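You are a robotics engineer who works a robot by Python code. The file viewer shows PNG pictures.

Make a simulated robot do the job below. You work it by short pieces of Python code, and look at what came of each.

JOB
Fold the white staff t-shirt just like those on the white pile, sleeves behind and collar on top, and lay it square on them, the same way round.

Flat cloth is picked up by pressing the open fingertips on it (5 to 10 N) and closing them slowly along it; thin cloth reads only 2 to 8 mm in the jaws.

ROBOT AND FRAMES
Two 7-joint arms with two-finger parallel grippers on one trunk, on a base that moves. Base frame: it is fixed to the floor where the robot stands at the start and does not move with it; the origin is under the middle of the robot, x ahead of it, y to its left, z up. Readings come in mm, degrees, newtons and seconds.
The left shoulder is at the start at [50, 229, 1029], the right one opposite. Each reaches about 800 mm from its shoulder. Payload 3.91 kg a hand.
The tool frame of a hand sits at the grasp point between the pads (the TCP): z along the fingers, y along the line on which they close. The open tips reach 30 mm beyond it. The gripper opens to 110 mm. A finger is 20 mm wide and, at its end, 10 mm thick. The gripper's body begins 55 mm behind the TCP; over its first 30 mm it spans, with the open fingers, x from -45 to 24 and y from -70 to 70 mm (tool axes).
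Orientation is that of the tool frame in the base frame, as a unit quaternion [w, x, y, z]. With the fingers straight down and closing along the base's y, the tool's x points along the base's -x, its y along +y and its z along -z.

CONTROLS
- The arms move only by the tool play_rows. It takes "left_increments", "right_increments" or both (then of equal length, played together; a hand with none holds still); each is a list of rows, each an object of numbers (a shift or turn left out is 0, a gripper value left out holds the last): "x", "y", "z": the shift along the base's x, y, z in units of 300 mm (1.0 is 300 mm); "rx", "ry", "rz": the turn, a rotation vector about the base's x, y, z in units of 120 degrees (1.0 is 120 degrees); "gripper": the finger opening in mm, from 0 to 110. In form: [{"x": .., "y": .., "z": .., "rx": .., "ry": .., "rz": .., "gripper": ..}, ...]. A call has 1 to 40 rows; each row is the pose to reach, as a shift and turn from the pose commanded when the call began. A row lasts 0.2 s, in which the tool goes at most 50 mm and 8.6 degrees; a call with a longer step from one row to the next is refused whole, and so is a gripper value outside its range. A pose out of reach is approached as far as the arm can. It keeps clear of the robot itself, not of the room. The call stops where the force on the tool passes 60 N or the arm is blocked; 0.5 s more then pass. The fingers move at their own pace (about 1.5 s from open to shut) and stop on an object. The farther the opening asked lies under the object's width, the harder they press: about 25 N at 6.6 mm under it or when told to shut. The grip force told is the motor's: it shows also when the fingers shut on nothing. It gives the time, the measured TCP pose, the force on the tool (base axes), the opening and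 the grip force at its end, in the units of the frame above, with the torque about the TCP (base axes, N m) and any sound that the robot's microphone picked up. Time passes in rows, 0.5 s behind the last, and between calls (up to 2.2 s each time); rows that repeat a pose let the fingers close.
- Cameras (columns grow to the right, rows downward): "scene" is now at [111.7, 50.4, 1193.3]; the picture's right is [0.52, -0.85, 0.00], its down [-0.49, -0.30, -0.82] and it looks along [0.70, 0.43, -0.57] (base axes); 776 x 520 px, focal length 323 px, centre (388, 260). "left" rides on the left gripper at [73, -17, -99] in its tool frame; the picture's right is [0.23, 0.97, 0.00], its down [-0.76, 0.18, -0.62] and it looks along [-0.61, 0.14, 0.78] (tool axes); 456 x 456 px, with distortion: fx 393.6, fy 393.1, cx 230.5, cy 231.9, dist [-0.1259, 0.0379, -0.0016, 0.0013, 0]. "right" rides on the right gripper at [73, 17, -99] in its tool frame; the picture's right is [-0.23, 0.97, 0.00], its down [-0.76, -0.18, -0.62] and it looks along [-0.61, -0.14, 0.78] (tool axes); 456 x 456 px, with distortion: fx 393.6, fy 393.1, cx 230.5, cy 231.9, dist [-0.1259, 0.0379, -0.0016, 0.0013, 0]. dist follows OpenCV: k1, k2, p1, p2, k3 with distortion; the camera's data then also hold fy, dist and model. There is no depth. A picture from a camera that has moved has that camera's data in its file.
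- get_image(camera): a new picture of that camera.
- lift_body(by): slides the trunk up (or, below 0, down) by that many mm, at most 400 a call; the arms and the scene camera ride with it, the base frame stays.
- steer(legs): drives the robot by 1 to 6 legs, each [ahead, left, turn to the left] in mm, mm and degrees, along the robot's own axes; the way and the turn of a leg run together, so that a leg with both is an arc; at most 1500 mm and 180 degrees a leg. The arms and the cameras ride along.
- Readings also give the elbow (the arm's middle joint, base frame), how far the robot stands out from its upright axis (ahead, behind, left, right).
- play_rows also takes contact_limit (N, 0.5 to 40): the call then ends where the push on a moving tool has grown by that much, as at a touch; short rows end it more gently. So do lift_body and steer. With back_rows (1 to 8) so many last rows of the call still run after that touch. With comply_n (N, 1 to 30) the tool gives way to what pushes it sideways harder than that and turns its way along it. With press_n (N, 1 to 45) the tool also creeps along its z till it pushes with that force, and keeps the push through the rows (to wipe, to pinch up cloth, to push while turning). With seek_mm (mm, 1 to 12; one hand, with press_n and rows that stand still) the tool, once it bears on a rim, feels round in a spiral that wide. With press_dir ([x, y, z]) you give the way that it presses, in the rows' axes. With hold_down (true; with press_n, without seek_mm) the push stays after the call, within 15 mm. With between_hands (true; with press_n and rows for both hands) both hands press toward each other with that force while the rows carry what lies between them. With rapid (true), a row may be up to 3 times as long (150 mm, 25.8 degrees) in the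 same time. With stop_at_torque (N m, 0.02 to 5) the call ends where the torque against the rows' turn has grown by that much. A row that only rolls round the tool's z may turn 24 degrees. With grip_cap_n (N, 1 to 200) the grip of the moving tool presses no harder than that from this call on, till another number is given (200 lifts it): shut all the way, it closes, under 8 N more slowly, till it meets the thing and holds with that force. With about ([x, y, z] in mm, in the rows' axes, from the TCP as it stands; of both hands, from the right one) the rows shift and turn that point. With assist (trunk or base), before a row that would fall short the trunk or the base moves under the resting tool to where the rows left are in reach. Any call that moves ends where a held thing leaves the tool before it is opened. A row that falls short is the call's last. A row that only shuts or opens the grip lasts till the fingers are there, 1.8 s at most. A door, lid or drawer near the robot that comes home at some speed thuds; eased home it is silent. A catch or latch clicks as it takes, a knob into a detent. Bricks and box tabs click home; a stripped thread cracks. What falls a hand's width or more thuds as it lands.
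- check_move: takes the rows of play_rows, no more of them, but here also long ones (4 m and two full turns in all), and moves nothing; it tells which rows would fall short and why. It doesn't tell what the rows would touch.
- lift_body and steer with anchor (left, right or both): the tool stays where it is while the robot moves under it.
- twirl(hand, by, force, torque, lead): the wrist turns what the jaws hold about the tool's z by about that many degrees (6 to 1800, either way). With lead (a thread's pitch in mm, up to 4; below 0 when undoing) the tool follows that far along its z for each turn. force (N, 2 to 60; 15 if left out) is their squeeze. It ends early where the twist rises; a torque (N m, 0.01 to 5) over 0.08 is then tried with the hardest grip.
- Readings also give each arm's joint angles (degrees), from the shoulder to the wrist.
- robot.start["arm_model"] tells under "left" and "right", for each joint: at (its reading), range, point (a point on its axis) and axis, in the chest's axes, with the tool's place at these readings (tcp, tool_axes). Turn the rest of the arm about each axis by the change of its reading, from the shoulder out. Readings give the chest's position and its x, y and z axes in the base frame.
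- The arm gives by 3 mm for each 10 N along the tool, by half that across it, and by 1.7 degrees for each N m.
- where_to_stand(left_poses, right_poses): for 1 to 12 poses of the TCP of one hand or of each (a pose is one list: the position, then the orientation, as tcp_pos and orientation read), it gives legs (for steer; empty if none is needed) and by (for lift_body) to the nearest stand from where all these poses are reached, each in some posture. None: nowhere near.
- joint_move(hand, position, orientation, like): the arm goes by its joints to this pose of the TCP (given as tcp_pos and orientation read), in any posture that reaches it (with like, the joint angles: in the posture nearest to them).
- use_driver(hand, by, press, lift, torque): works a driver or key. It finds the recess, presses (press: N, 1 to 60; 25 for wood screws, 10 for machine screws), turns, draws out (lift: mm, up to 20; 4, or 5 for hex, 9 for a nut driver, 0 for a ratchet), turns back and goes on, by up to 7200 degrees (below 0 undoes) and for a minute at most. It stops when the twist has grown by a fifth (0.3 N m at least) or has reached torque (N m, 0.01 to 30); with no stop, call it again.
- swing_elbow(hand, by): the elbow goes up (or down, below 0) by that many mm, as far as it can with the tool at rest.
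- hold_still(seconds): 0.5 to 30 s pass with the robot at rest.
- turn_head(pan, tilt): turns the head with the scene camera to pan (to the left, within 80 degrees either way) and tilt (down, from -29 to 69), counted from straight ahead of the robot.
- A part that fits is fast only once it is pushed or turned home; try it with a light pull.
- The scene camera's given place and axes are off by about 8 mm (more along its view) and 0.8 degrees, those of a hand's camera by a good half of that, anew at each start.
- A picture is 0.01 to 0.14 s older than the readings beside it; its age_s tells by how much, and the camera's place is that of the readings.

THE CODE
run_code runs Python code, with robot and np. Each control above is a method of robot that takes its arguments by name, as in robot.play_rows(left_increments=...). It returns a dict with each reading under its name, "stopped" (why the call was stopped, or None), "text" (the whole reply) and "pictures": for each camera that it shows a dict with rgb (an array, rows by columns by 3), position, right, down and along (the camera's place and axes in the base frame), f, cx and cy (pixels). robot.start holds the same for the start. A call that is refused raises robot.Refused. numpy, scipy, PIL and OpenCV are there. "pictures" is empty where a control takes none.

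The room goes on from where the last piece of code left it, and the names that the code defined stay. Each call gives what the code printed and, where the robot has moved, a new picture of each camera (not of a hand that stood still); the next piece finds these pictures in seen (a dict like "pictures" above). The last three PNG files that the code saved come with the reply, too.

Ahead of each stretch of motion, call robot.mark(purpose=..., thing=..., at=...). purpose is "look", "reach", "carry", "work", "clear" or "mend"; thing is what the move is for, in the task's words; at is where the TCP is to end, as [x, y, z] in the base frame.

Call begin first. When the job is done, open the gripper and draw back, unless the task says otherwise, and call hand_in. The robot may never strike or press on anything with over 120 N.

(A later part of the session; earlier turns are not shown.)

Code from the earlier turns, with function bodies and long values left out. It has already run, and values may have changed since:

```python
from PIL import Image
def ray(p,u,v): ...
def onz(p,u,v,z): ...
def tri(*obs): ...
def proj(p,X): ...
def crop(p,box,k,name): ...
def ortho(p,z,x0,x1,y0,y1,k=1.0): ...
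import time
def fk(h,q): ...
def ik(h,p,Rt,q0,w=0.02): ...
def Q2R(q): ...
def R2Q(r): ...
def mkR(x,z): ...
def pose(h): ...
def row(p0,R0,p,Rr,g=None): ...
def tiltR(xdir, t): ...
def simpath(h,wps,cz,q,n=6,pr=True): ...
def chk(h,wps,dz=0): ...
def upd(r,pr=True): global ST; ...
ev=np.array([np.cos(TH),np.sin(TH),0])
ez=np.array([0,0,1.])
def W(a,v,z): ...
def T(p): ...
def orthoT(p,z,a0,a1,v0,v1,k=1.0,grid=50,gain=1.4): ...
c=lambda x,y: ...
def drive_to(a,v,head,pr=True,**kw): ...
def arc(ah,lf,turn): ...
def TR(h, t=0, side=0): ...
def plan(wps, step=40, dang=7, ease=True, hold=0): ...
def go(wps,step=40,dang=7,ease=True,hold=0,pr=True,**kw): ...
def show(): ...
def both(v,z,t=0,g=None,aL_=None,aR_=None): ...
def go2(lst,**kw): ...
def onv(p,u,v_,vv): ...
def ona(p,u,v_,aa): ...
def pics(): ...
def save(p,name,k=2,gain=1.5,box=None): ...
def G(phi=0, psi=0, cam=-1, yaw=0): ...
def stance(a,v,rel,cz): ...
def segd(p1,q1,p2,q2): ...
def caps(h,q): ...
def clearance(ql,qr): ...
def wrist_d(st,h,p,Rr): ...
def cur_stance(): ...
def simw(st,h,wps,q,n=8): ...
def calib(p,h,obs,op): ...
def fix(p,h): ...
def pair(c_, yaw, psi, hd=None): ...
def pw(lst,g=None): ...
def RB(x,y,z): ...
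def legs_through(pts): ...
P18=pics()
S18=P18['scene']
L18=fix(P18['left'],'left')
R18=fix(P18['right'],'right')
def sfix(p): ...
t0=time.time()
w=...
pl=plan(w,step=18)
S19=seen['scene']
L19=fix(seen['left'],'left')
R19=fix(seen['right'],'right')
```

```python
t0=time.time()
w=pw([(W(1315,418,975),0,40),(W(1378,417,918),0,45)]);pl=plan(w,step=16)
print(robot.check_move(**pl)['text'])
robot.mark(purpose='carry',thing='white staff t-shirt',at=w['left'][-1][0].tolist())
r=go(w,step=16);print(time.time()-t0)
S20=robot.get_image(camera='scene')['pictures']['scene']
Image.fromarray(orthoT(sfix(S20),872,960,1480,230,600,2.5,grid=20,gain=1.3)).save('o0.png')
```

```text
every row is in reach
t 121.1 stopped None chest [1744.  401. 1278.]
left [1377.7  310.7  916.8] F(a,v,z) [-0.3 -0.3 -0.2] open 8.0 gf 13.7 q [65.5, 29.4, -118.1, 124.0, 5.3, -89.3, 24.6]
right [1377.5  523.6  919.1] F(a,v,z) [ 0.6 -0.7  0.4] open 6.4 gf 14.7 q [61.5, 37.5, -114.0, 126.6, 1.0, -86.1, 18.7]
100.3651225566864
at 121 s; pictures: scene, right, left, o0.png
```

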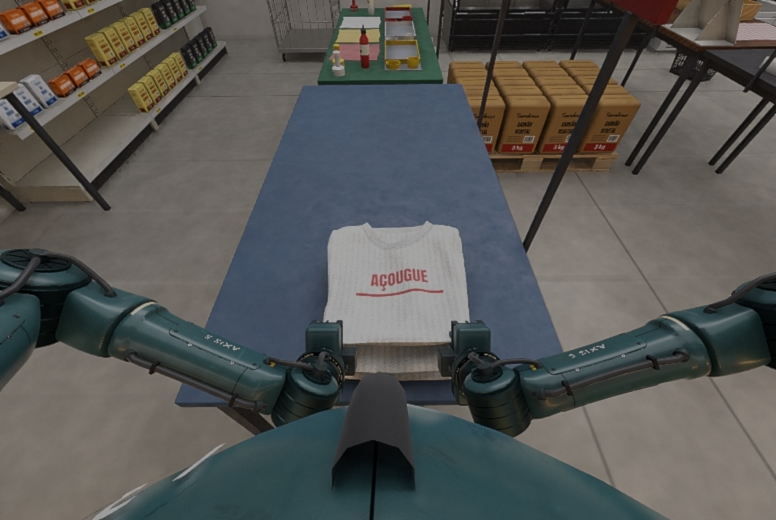

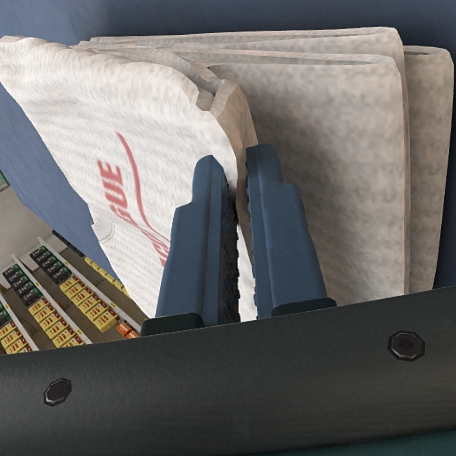

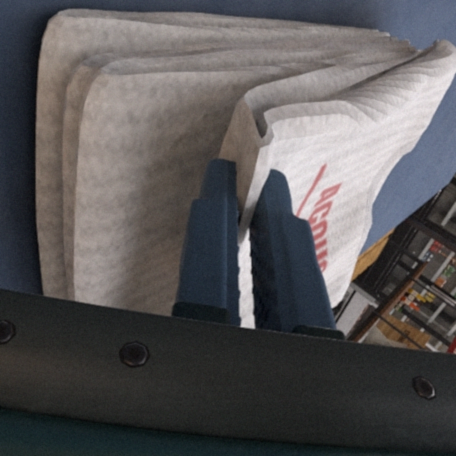

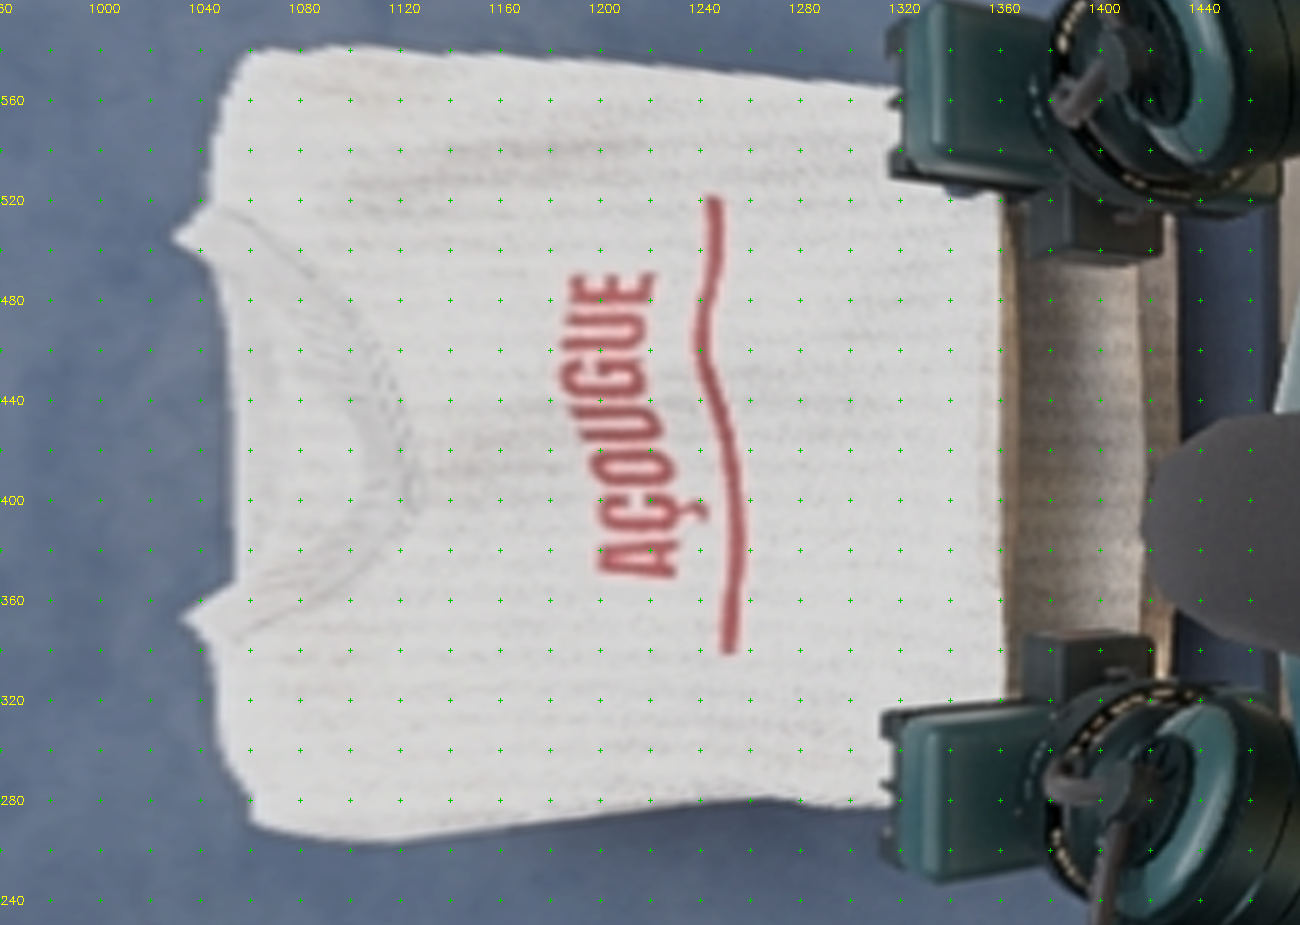

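```python
t0=time.time()
L20=fix(seen['left'],'left');R20=fix(seen['right'],'right')
for o in ([(sfix(S18),322,367),(L20,103,72)],[(sfix(S18),466,366),(R20,392,60)]):
    X,e=tri(*o);print(T(X).round(),e)
w=pw([(W(1396,414,906),0,45)]);pl=plan(w,step=7)
print(robot.check_move(**pl)['text'])
robot.mark(purpose='carry',thing='white staff t-shirt',at=w['left'][-1][0].tolist())
r=go(w,step=7);print(time.time()-t0)
S21=robot.get_image(camera='scene')['pictures']['scene']
Image.fromarray(orthoT(sfix(S21),880,960,1480,230,600,2.5,grid=20,gain=1.3)).save('o0.png')
```

```text
[1394.  282.  850.] [3.7, 3.7]
[1395.  550.  849.] [2.5, 2.5]
every row is in reach
t 122.8 stopped None chest [1744.  401. 1278.]
left [1396.4  307.8  904.1] F(a,v,z) [-0.5 -0.3  0.2] open 8.0 gf 13.1 q [63.7, 28.8, -120.8, 124.5, 2.4, -90.9, 27.1]
right [1395.9  520.4  906.9] F(a,v,z) [ 0.8 -0.6  0.5] open 6.4 gf 15.0 q [59.6, 36.3, -116.5, 126.8, -1.9, -87.7, 20.7]
40.22912073135376
at 124 s; pictures: scene, right, left, o0.png
```

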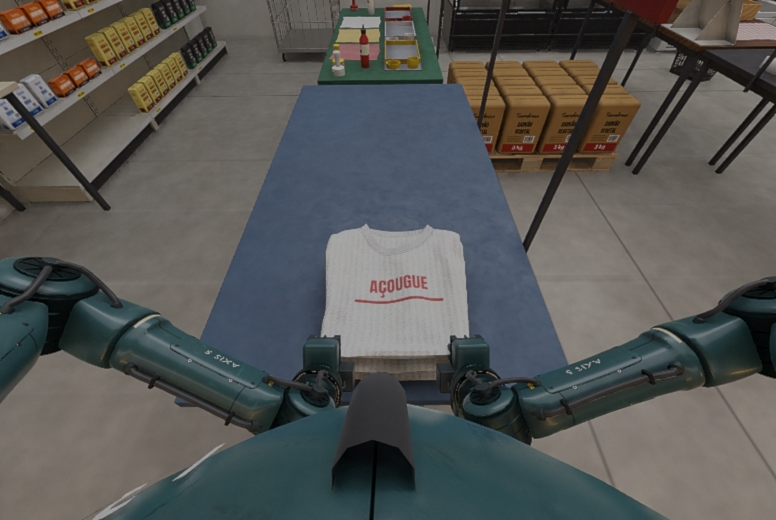

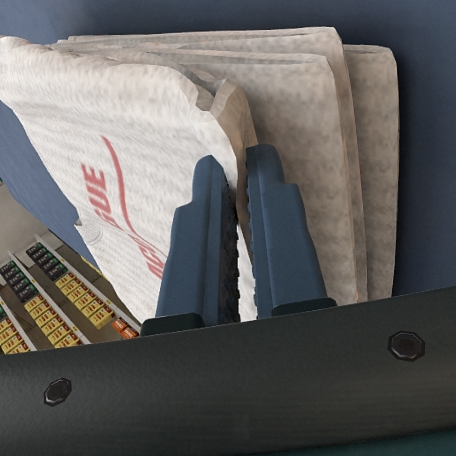

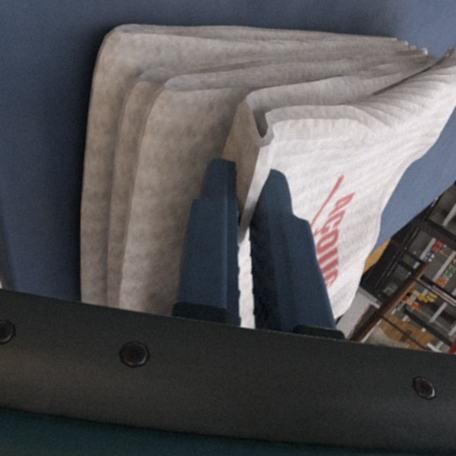

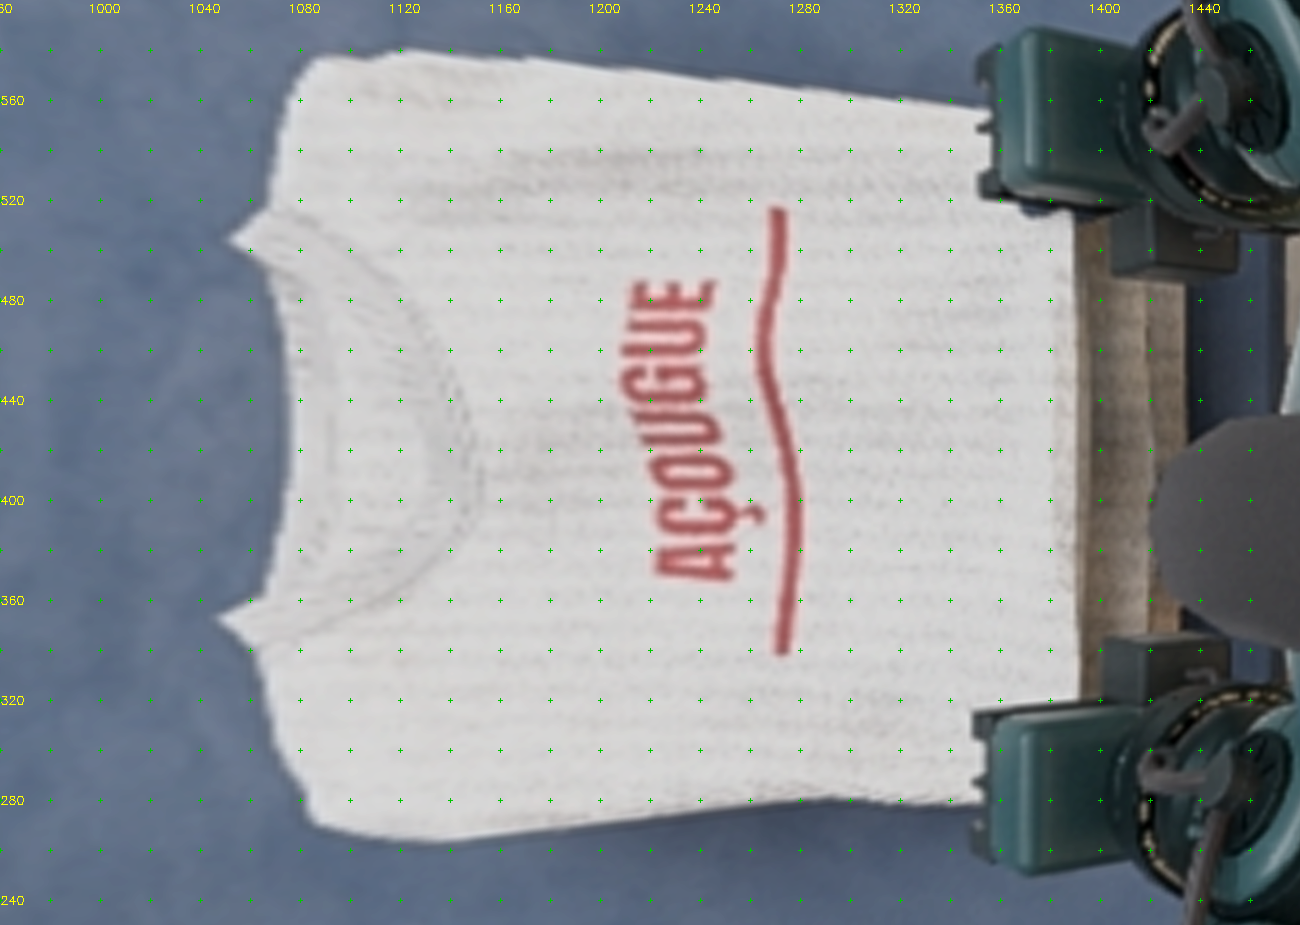

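```python
t0=time.time()
robot.mark(purpose='clear',thing='white staff t-shirt',at=W(1330,190,1040).tolist())
b=[pair(W(1436,414,915),0,43),pair(W(1440,414,965),0,32,125),pair(W(1330,414,1050),0,22,215)]
w={'left':[(*x[0],g) for x,g in zip(b,(26,40,60))],'right':[(*x[1],g) for x,g in zip(b,(26,40,60))]}
pl=plan(w,step=20)
for h in pl: pl[h]=[{'gripper':26.}]+pl[h]
txt=robot.check_move(**pl)['text'];print(txt)
if 'every row' in txt:
    r=upd(robot.play_rows(**pl),False);show();print(time.time()-t0)
    P22=pics();S22=P22['scene']
    Image.fromarray(orthoT(sfix(S22),875,960,1480,230,600,2.5,grid=20,gain=1.3)).save('o0.png')
```

```text
every row is in reach
t 129.3 stopped None chest [1744.  401. 1279.]
left [1329.5  198.6 1049.7] F(a,v,z) [-0.  -0.3 -0.4] open 59.8 gf 0.1 q [88.4, 57.5, -99.7, 129.1, 60.6, -76.4, -12.9]
right [1329.9  629.2 1051.4] F(a,v,z) [0.7 0.2 0. ] open 60.5 gf 0.0 q [85.3, 62.4, -95.9, 129.1, 61.0, -75.0, -19.6]
90.36208581924438
t None
at 129 s; pictures: scene, right, left, o0.png
```

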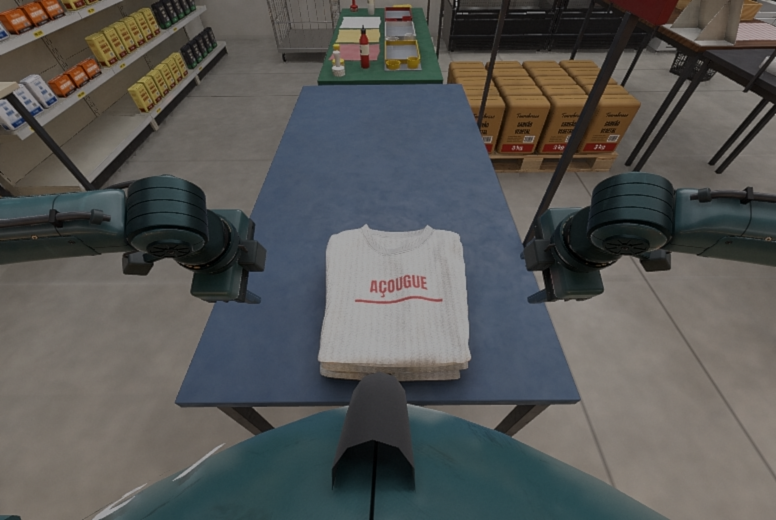

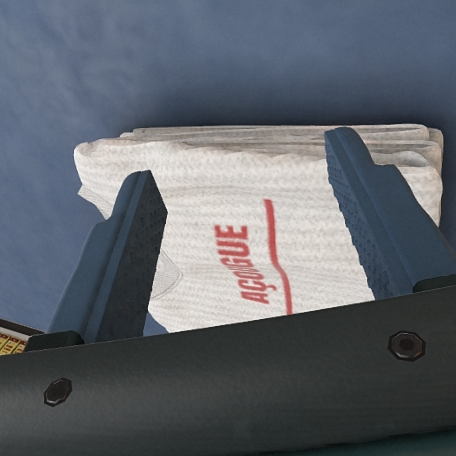

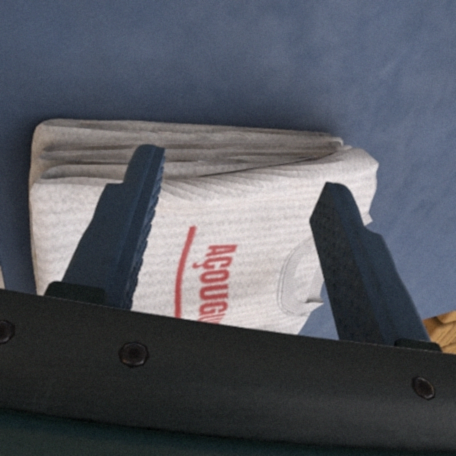

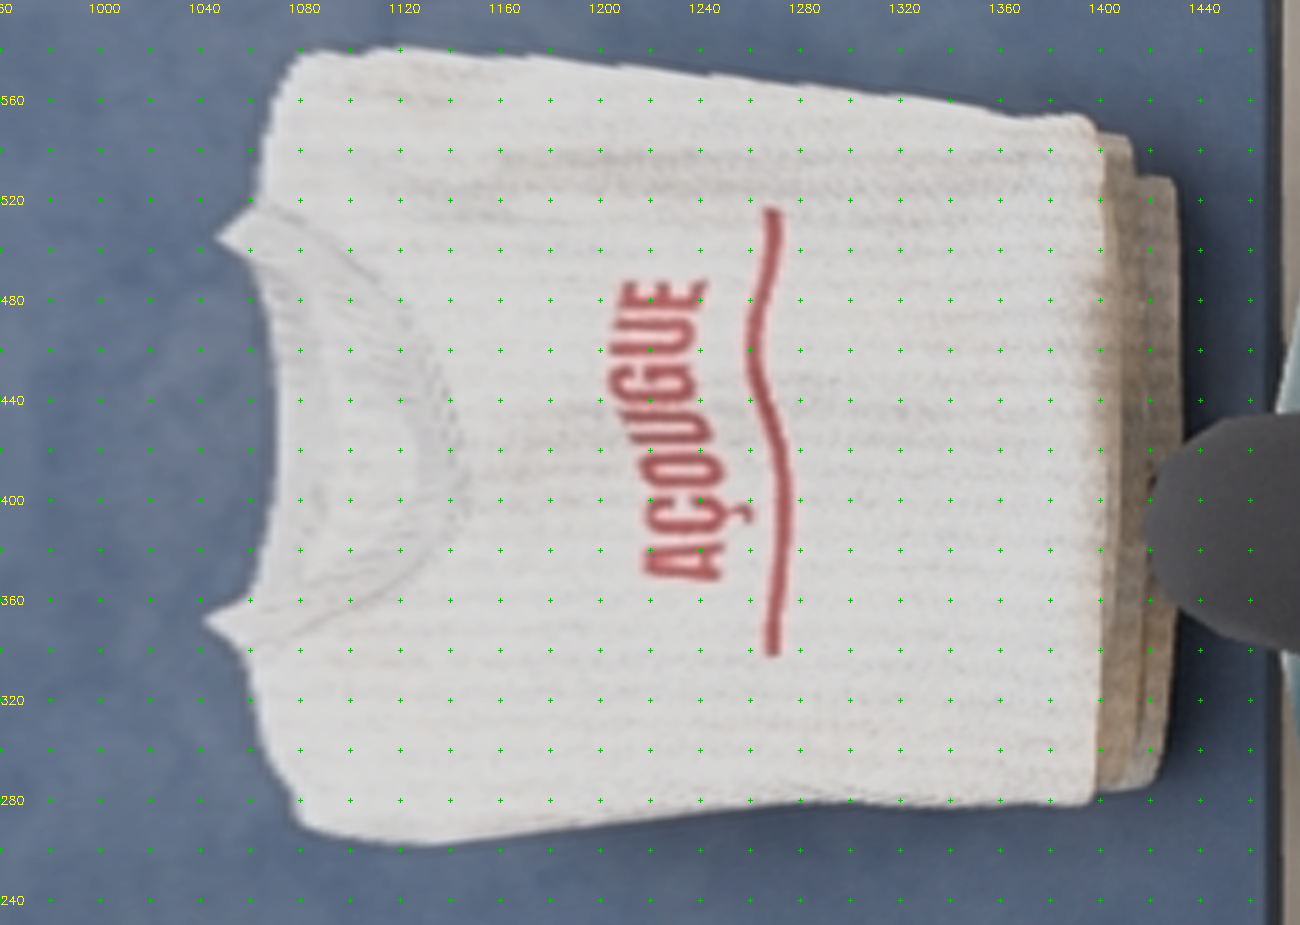

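```python
L22=fix(P22['left'],'left');R22=fix(P22['right'],'right');F22=sfix(S22)
save(S22,'c.png',k=6,box=(300,210,490,390),gain=1.3)
save(L22,'l.png',k=4,box=(10,100,400,350),gain=1.1);save(R22,'r.png',k=4,box=(60,110,456,350),gain=1.0)
for n,o in dict(line_near=[(F22,355.5,300.5),(L22,193,227)],line_far=[(F22,443,300),(R22,268,200)],A=[(F22,371,293),(L22,211,247)]).items():
    X,e=tri(*o);print(n,T(X).round(),e)
```

```text
line_near [1268.  339.  872.] [0.8, 0.8]
line_far [1270.  516.  888.] [6.7, 6.7]
A [1244.  370.  865.] [0.6, 0.6]
at 129 s; pictures: c.png, l.png, r.png
```

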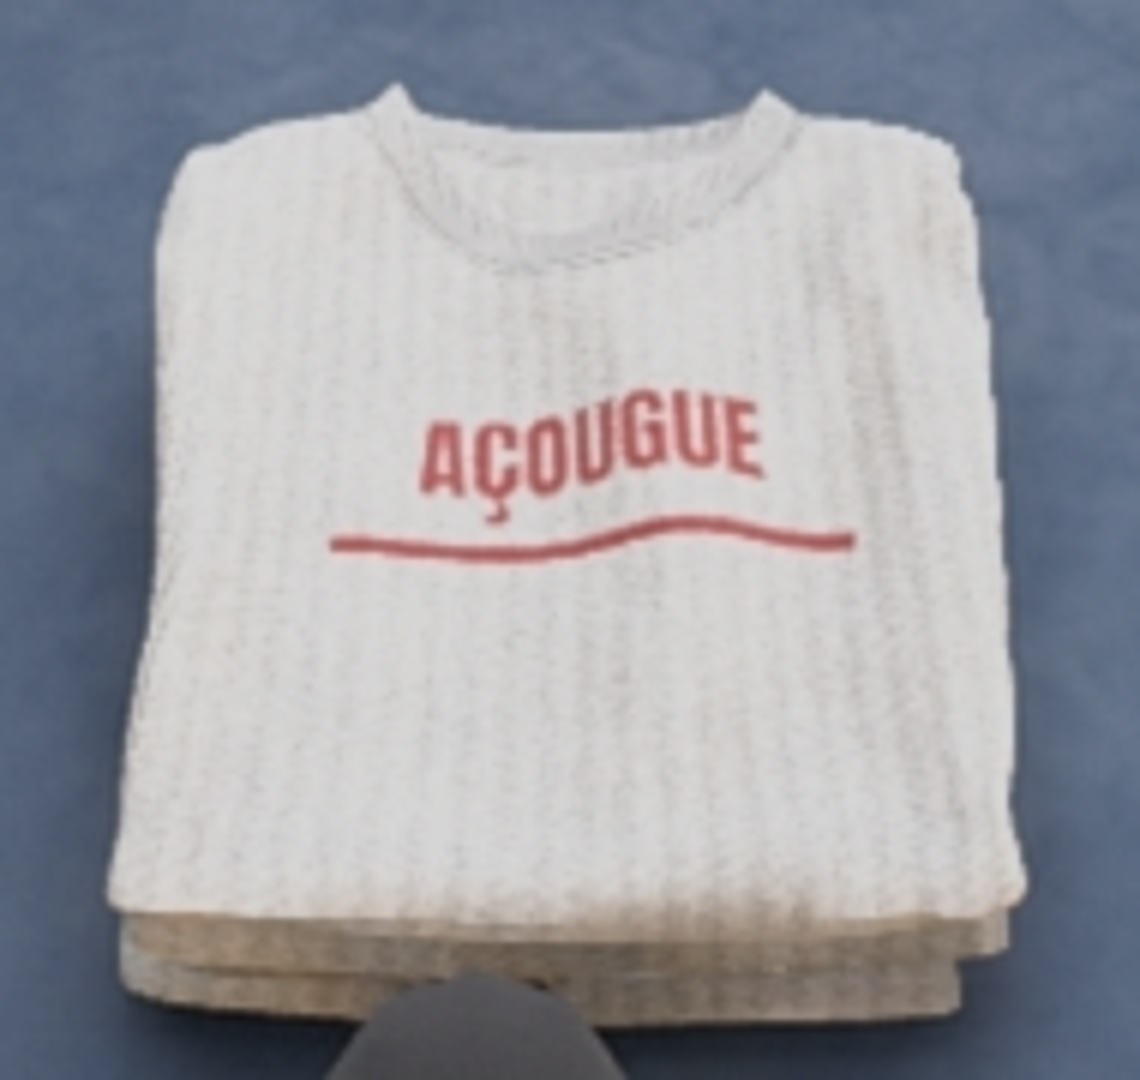

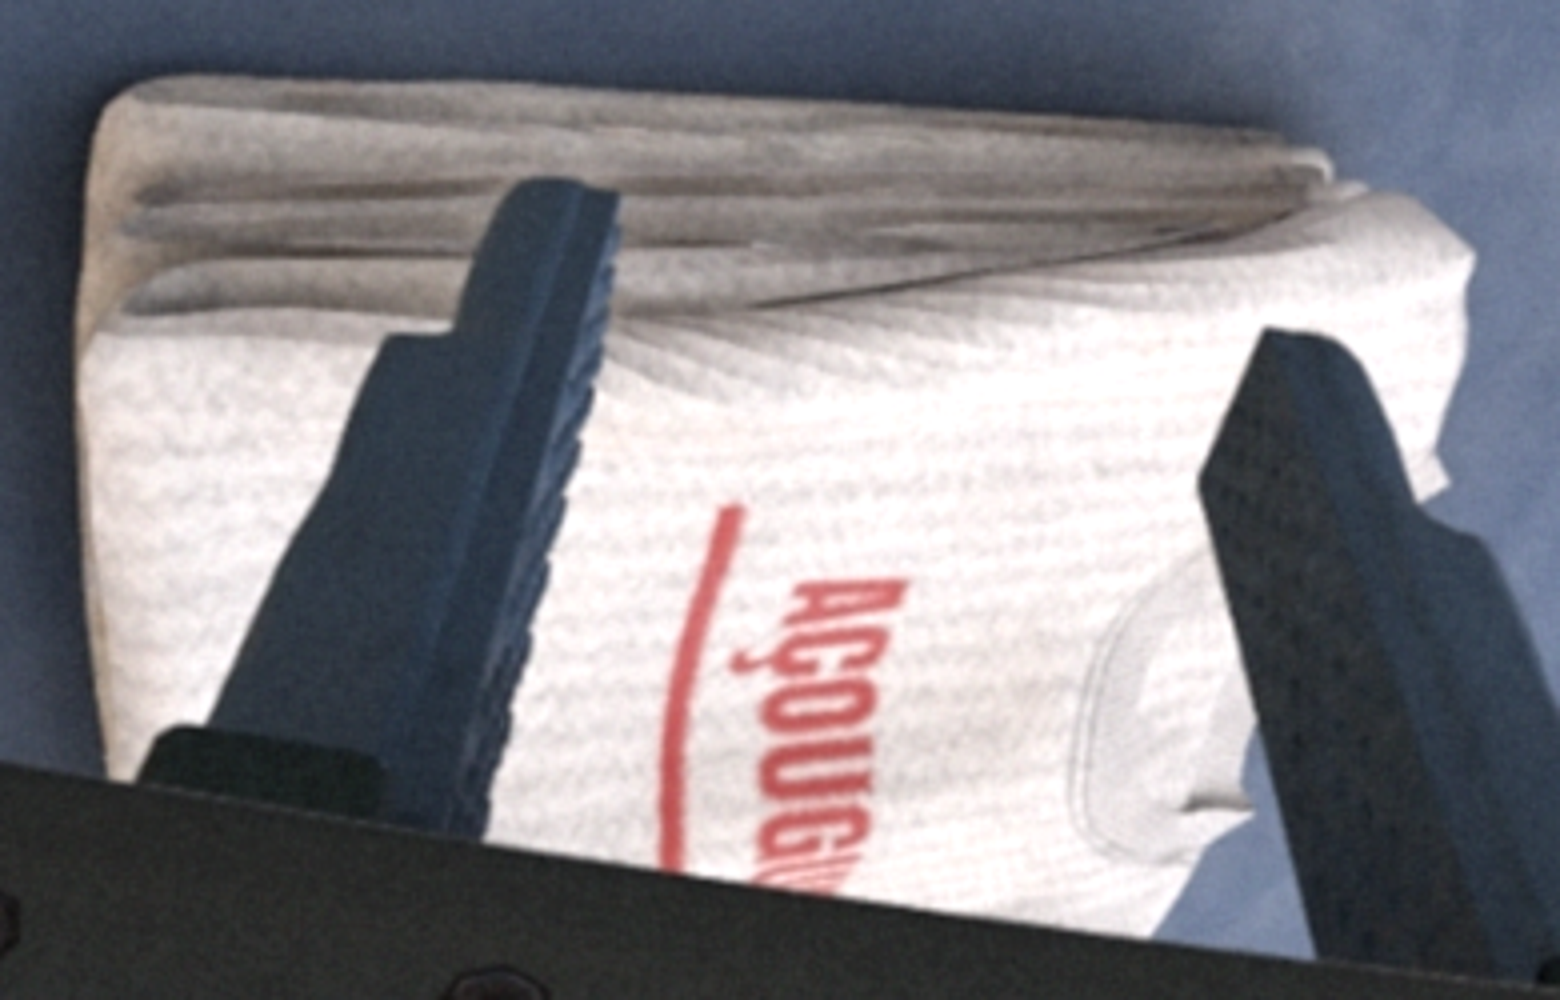

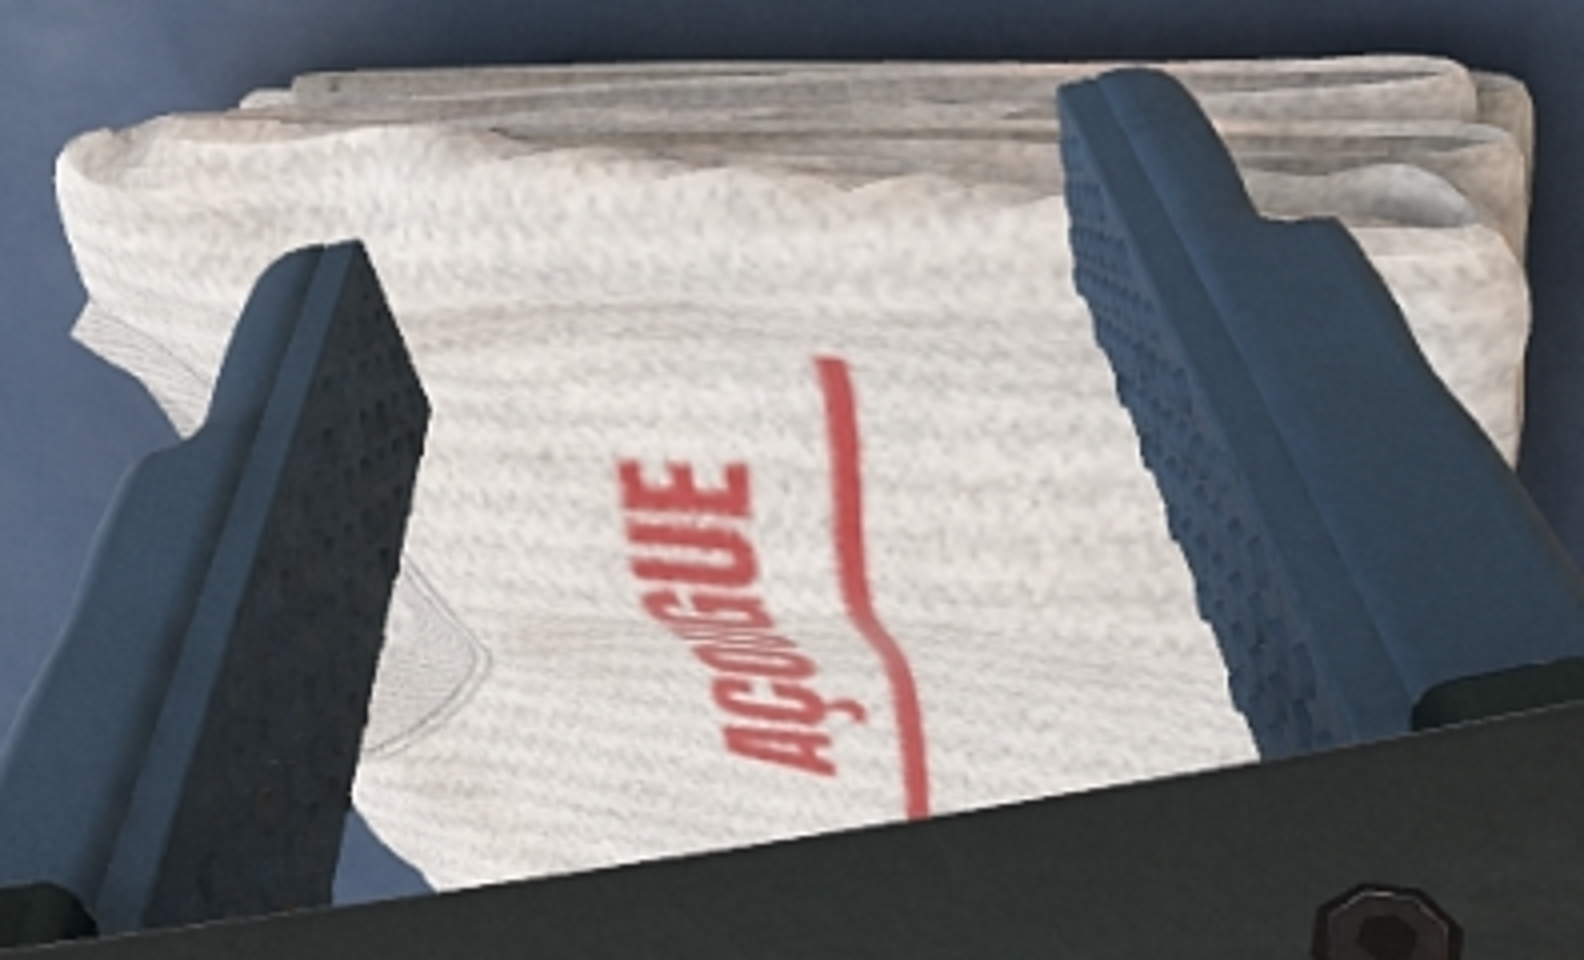

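```python
cs=lambda x,y:(300+x/6-.42,210+y/6-.42);cl=lambda x,y:(10+x/4-.38,100+y/4-.38);cr=lambda x,y:(60+x/4-.38,110+y/4-.38)
for n,o in dict(sh_near=[(F22,*cs(190,155)),(L22,*cl(1475,258))],sh_far=[(F22,*cs(950,140)),(R22,*cr(57,165))],neck_near=[(F22,*cs(397,83)),(L22,*cl(1448,485))],neck_far=[(F22,*cs(768,90)),(R22,*cr(72,335))],neck_farL=[(F22,*cs(768,90)),(L22,*cl(1253,812))],fold_near=[(F22,*cs(110,900)),(L22,*cl(95,335))],fold_far=[(F22,*cs(1025,880)),(R22,*cr(1495,230))]).items():
    X,e=tri(*o);print(n,T(X).round(),e)
# outline seen from the side cameras
for uv in [(1400,192),(1300,207),(1150,240),(900,285)]: print('L',[onv(L22,*cl(*uv),vv) for vv in (260,275)])
for uv in [(165,117),(300,125),(440,125),(740,168)]: print('R',[onv(R22,*cr(*uv),vv) for vv in (565,580)])
print('pile R corner',onv(R22,*cr(297,75),553),onv(R22,*cr(243,95),553),'pile L',onv(L22,*cl(1280,135),276),onv(L22,*cl(1330,160),276),onv(L22,*cl(1365,187),276))
```

```text
sh_near [1082.  270.  871.] [1.7, 1.7]
sh_far [1092.  573.  901.] [7.5, 7.5]
neck_near [1036.  352.  864.] [4.3, 4.3]
neck_far [1042.  509.  882.] [9.3, 9.3]
neck_farL [1032.  510.  854.] [5.0, 5.0]
fold_near [1399.  282.  886.] [0.1, 0.1]
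fold_far [1392.  550.  888.] [3.6, 3.6]
L [array([1103.,  260.,  856.]), array([1072.,  275.,  825.])]
L [array([1142.,  260.,  867.]), array([1115.,  275.,  837.])]
L [array([1194.,  260.,  886.]), array([1173.,  275.,  858.])]
L [array([1260.,  260.,  906.]), array([1247.,  275.,  880.])]
R [array([1085.,  565.,  867.]), array([1117.,  580.,  896.])]
R [array([1134.,  565.,  874.]), array([1161.,  580.,  902.])]
R [array([1176.,  565.,  877.]), array([1198.,  580.,  905.])]
R [array([1257.,  565.,  898.]), array([1270.,  580.,  923.])]
pile R corner [1092.  553.  823.] [1080.  553.  833.] pile L [1091.  276.  791.] [1082.  276.  805.] [1081.  276.  821.]
at 129 s; pictures: none, as the robot has not moved
```

```python
t0=time.time()
def sides(vl,vr,z,a=1138,psi=0,g=66): return (W(a,vl,z-1.5),G(0,psi,-1),g),(W(a,vr,z+1.5),G(0,psi,1),g)
def sw(lst): b=[sides(*x) for x in lst];return {'left':[x[0] for x in b],'right':[x[1] for x in b]}
w=sw([(228,612,950,1160,4),(234,607,884)])
wall=sw([(228,612,950,1160,4),(234,607,884),(272,556,884)])
txt=robot.check_move(**plan(wall,step=30))['text'];print(txt)
if 'every row' in txt:
    robot.mark(purpose='reach',thing='white staff t-shirt',at=w['left'][-1][0].tolist())
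    r=go(w,step=30);print(time.time()-t0)
```

```text
every row is in reach
t 132.1 stopped None chest [1744.  401. 1279.]
left [1138.8  234.5  881.4] F(a,v,z) [ 0.3  0.1 -0.7] open 65.9 gf 0.2 q [71.0, 11.0, -95.1, 34.0, 86.4, -69.8, -65.4]
right [1138.9  607.3  885. ] F(a,v,z) [ 0.2  0.3 -0.2] open 66.6 gf 0.0 q [70.9, 14.9, -93.2, 35.7, 85.2, -70.3, -68.4]
1.6887831687927246
at 132 s; pictures: scene, right, left
```

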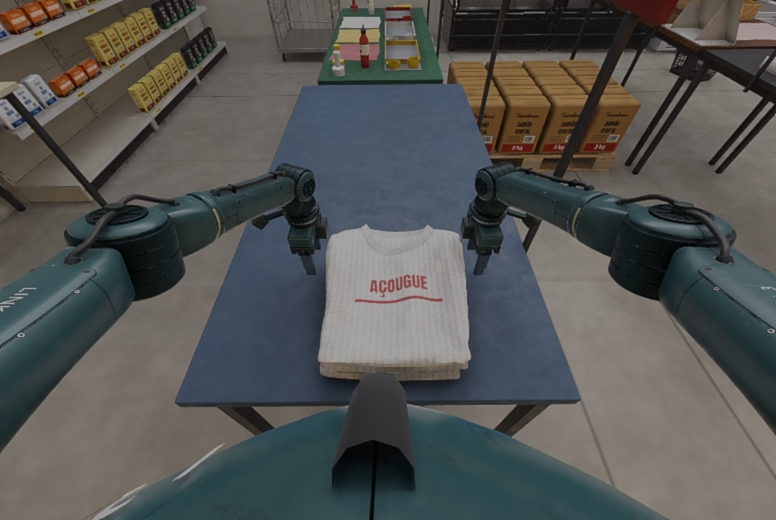

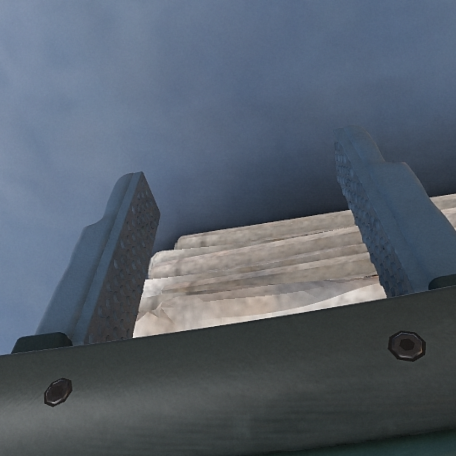

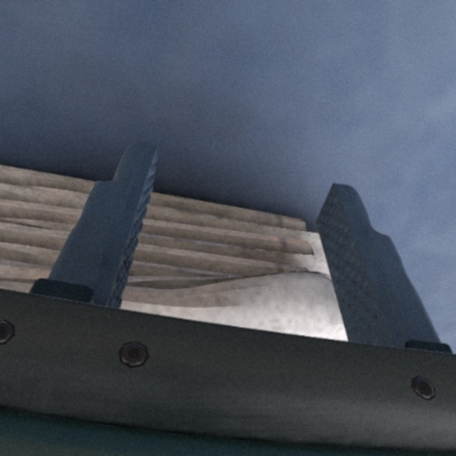

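```python
t0=time.time()
L23=fix(seen['left'],'left');R23=fix(seen['right'],'right')
print([onv(L23,*uv,268) for uv in [(300,272),(200,288),(150,288)]],[onv(R23,*uv,572) for uv in [(160,297),(260,290),(350,282)]])
w=sw([(273,555,884,1141)])
robot.mark(purpose='work',thing='white staff t-shirt',at=w['left'][-1][0].tolist())
r=go(w,step=7,contact_limit=5);print(time.time()-t0)
S24=robot.get_image(camera='scene')['pictures']['scene']
save(S24,'c.png',k=6,box=(290,200,500,390),gain=1.3)
Image.fromarray(orthoT(sfix(S24),875,960,1480,230,600,2.5,grid=20,gain=1.3)).save('o0.png')
```

```text
[array([1105.,  268.,  855.]), array([1147.,  268.,  874.]), array([1165.,  268.,  879.])] [array([1098.,  572.,  878.]), array([1139.,  572.,  882.]), array([1172.,  572.,  885.])]
t 134.8 stopped stopped in row 9 (left hand): the force on the tool changed by as much as was asked; the commanded pose now lies on the row's line, as far along as the tool got chest [1744.  401. 1278.]
left [1139.6  264.6  882.8] F(a,v,z) [-0.2 -0.5  0.2] open 65.9 gf 0.0 q [70.8, 7.0, -94.4, 31.8, 85.2, -70.4, -63.3]
right [1139.7  564.3  886.8] F(a,v,z) [ 0.5  0.5 -0.3] open 66.6 gf 0.0 q [70.7, 9.5, -92.4, 33.2, 83.7, -71.4, -65.0]
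48.245437145233154
at 135 s; pictures: scene, right, left, c.png, o0.png
```

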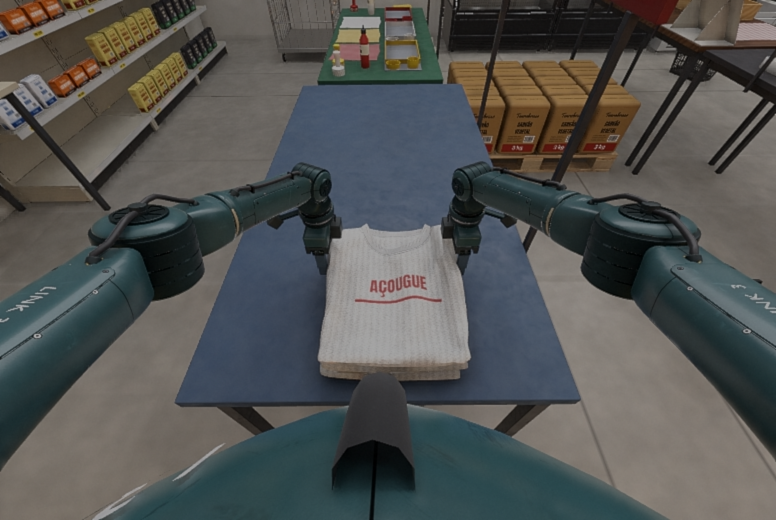

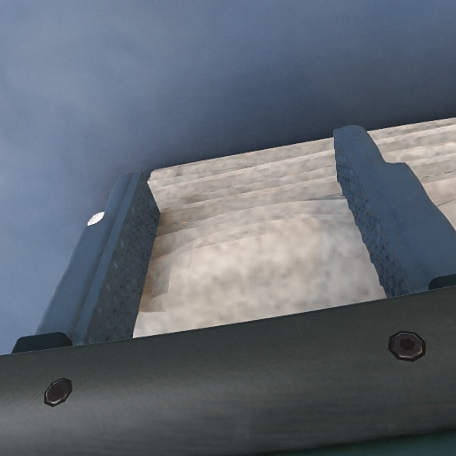

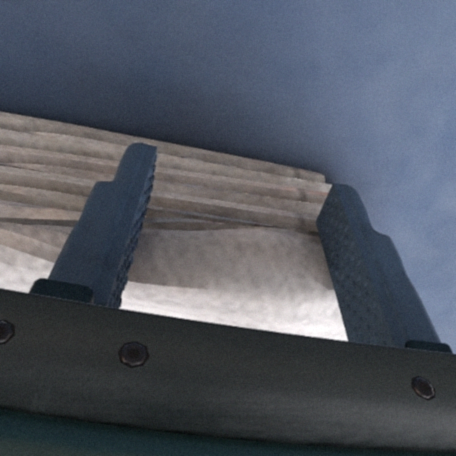

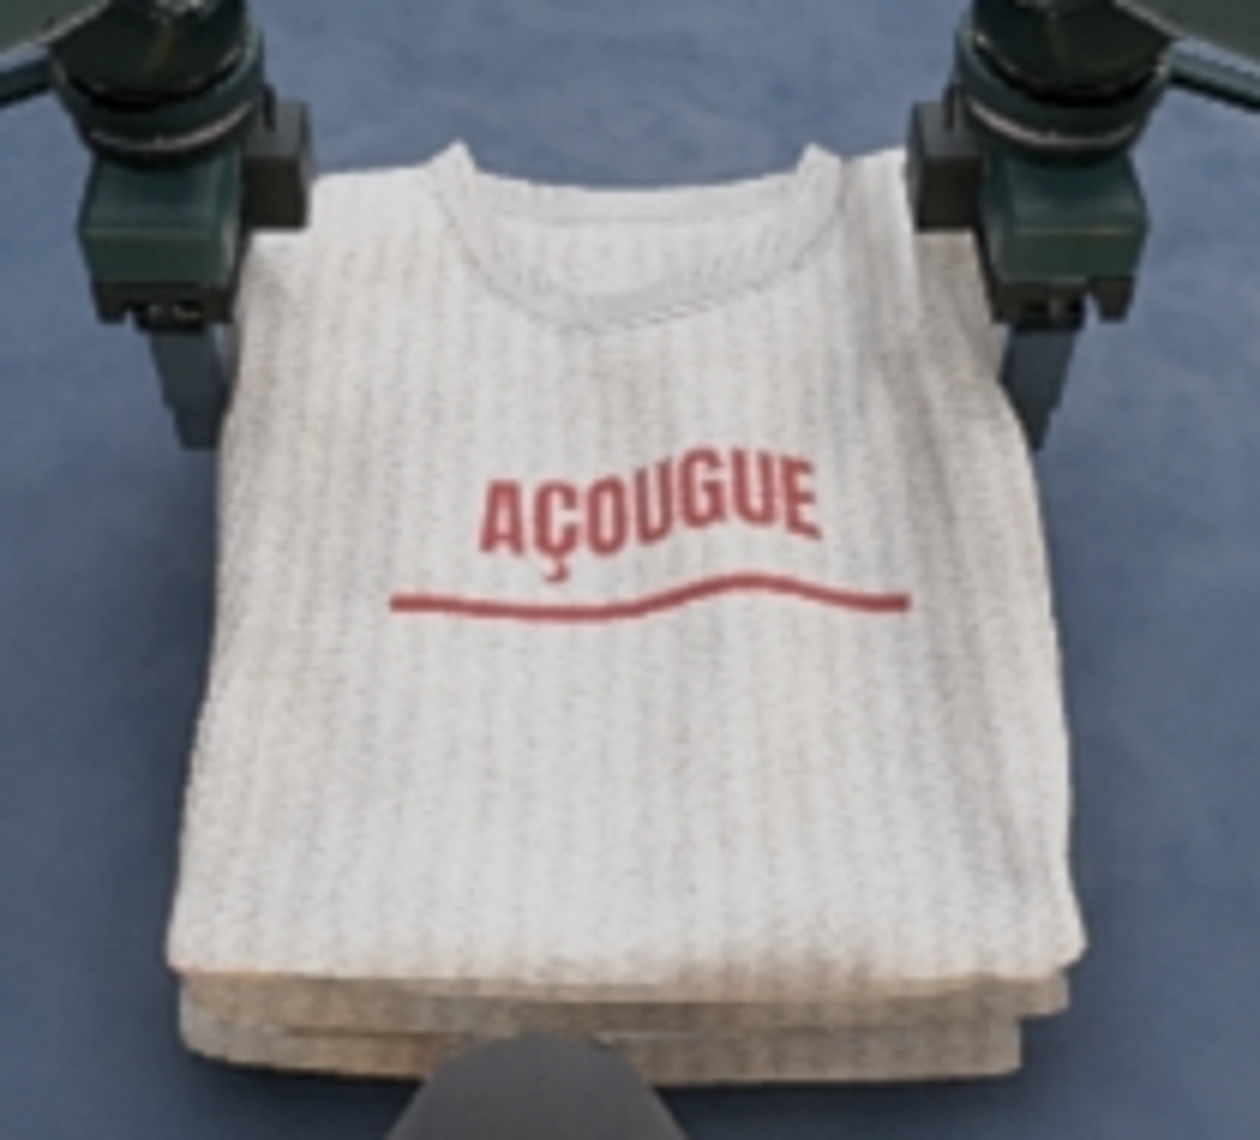

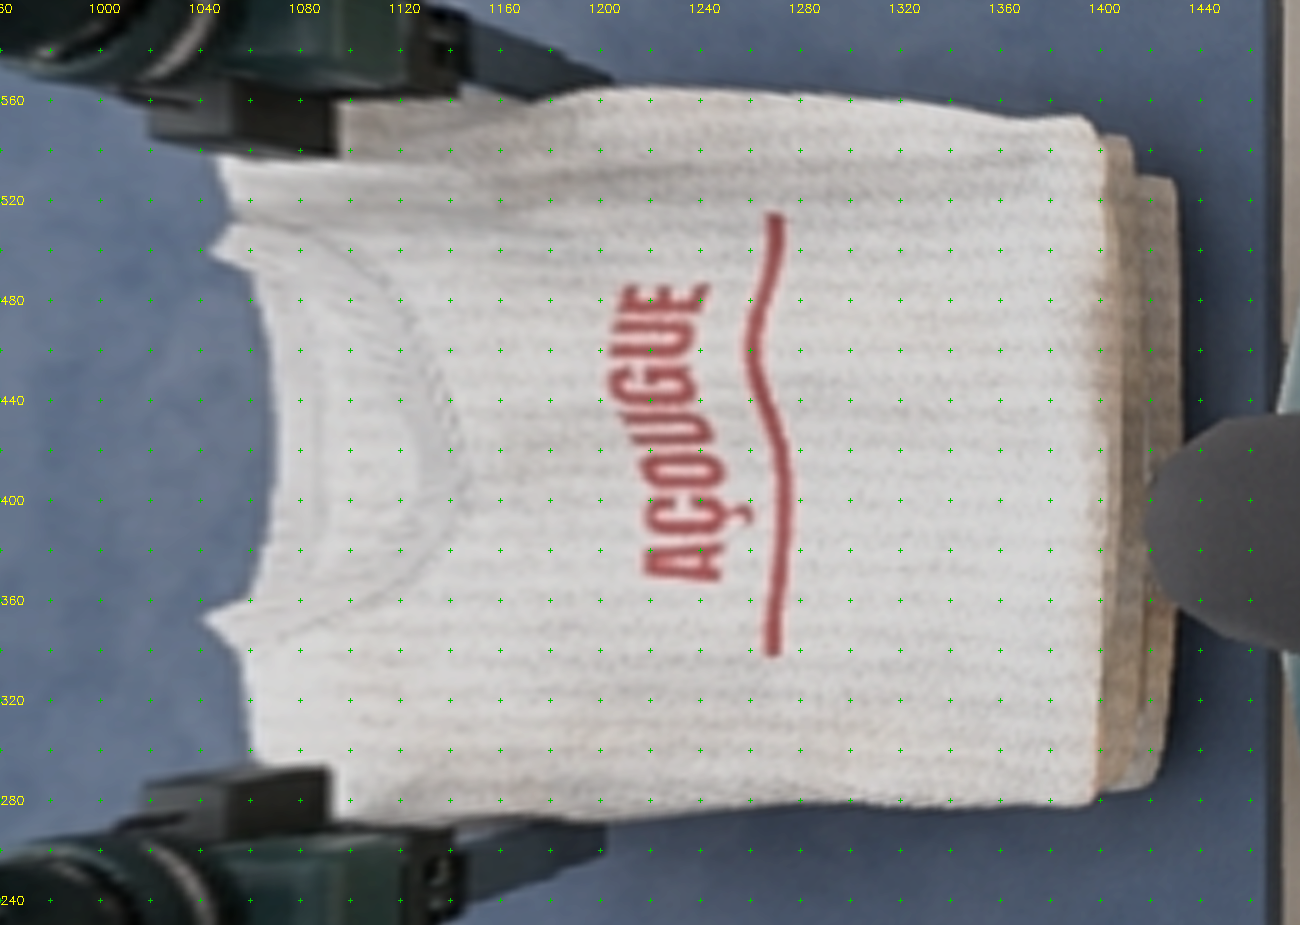

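```python
t0=time.time()
w=sw([(232,600,886,1140)])
robot.mark(purpose='clear',thing='white staff t-shirt',at=W(1300,180,1060).tolist())
r=go(w,step=8)
P25=pics();S25=P25['scene'];print(time.time()-t0)
save(S25,'c.png',k=6,box=(290,200,500,390),gain=1.3)
Image.fromarray(orthoT(sfix(S25),875,960,1480,230,600,2.5,grid=20,gain=1.3)).save('o0.png')
```

```text
t 136.9 stopped None chest [1744.  401. 1278.]
left [1140.1  232.1  884.2] F(a,v,z) [ 0.2 -0.1 -0.8] open 65.9 gf 0.0 q [70.8, 12.6, -93.3, 36.5, 84.9, -70.3, -64.0]
right [1139.7  601.   886.8] F(a,v,z) [ 0.2  0.6 -0.3] open 66.6 gf 0.1 q [70.4, 14.6, -91.0, 35.9, 83.7, -71.2, -67.6]
t None
34.103667974472046
at 137 s; pictures: scene, right, left, c.png, o0.png
```

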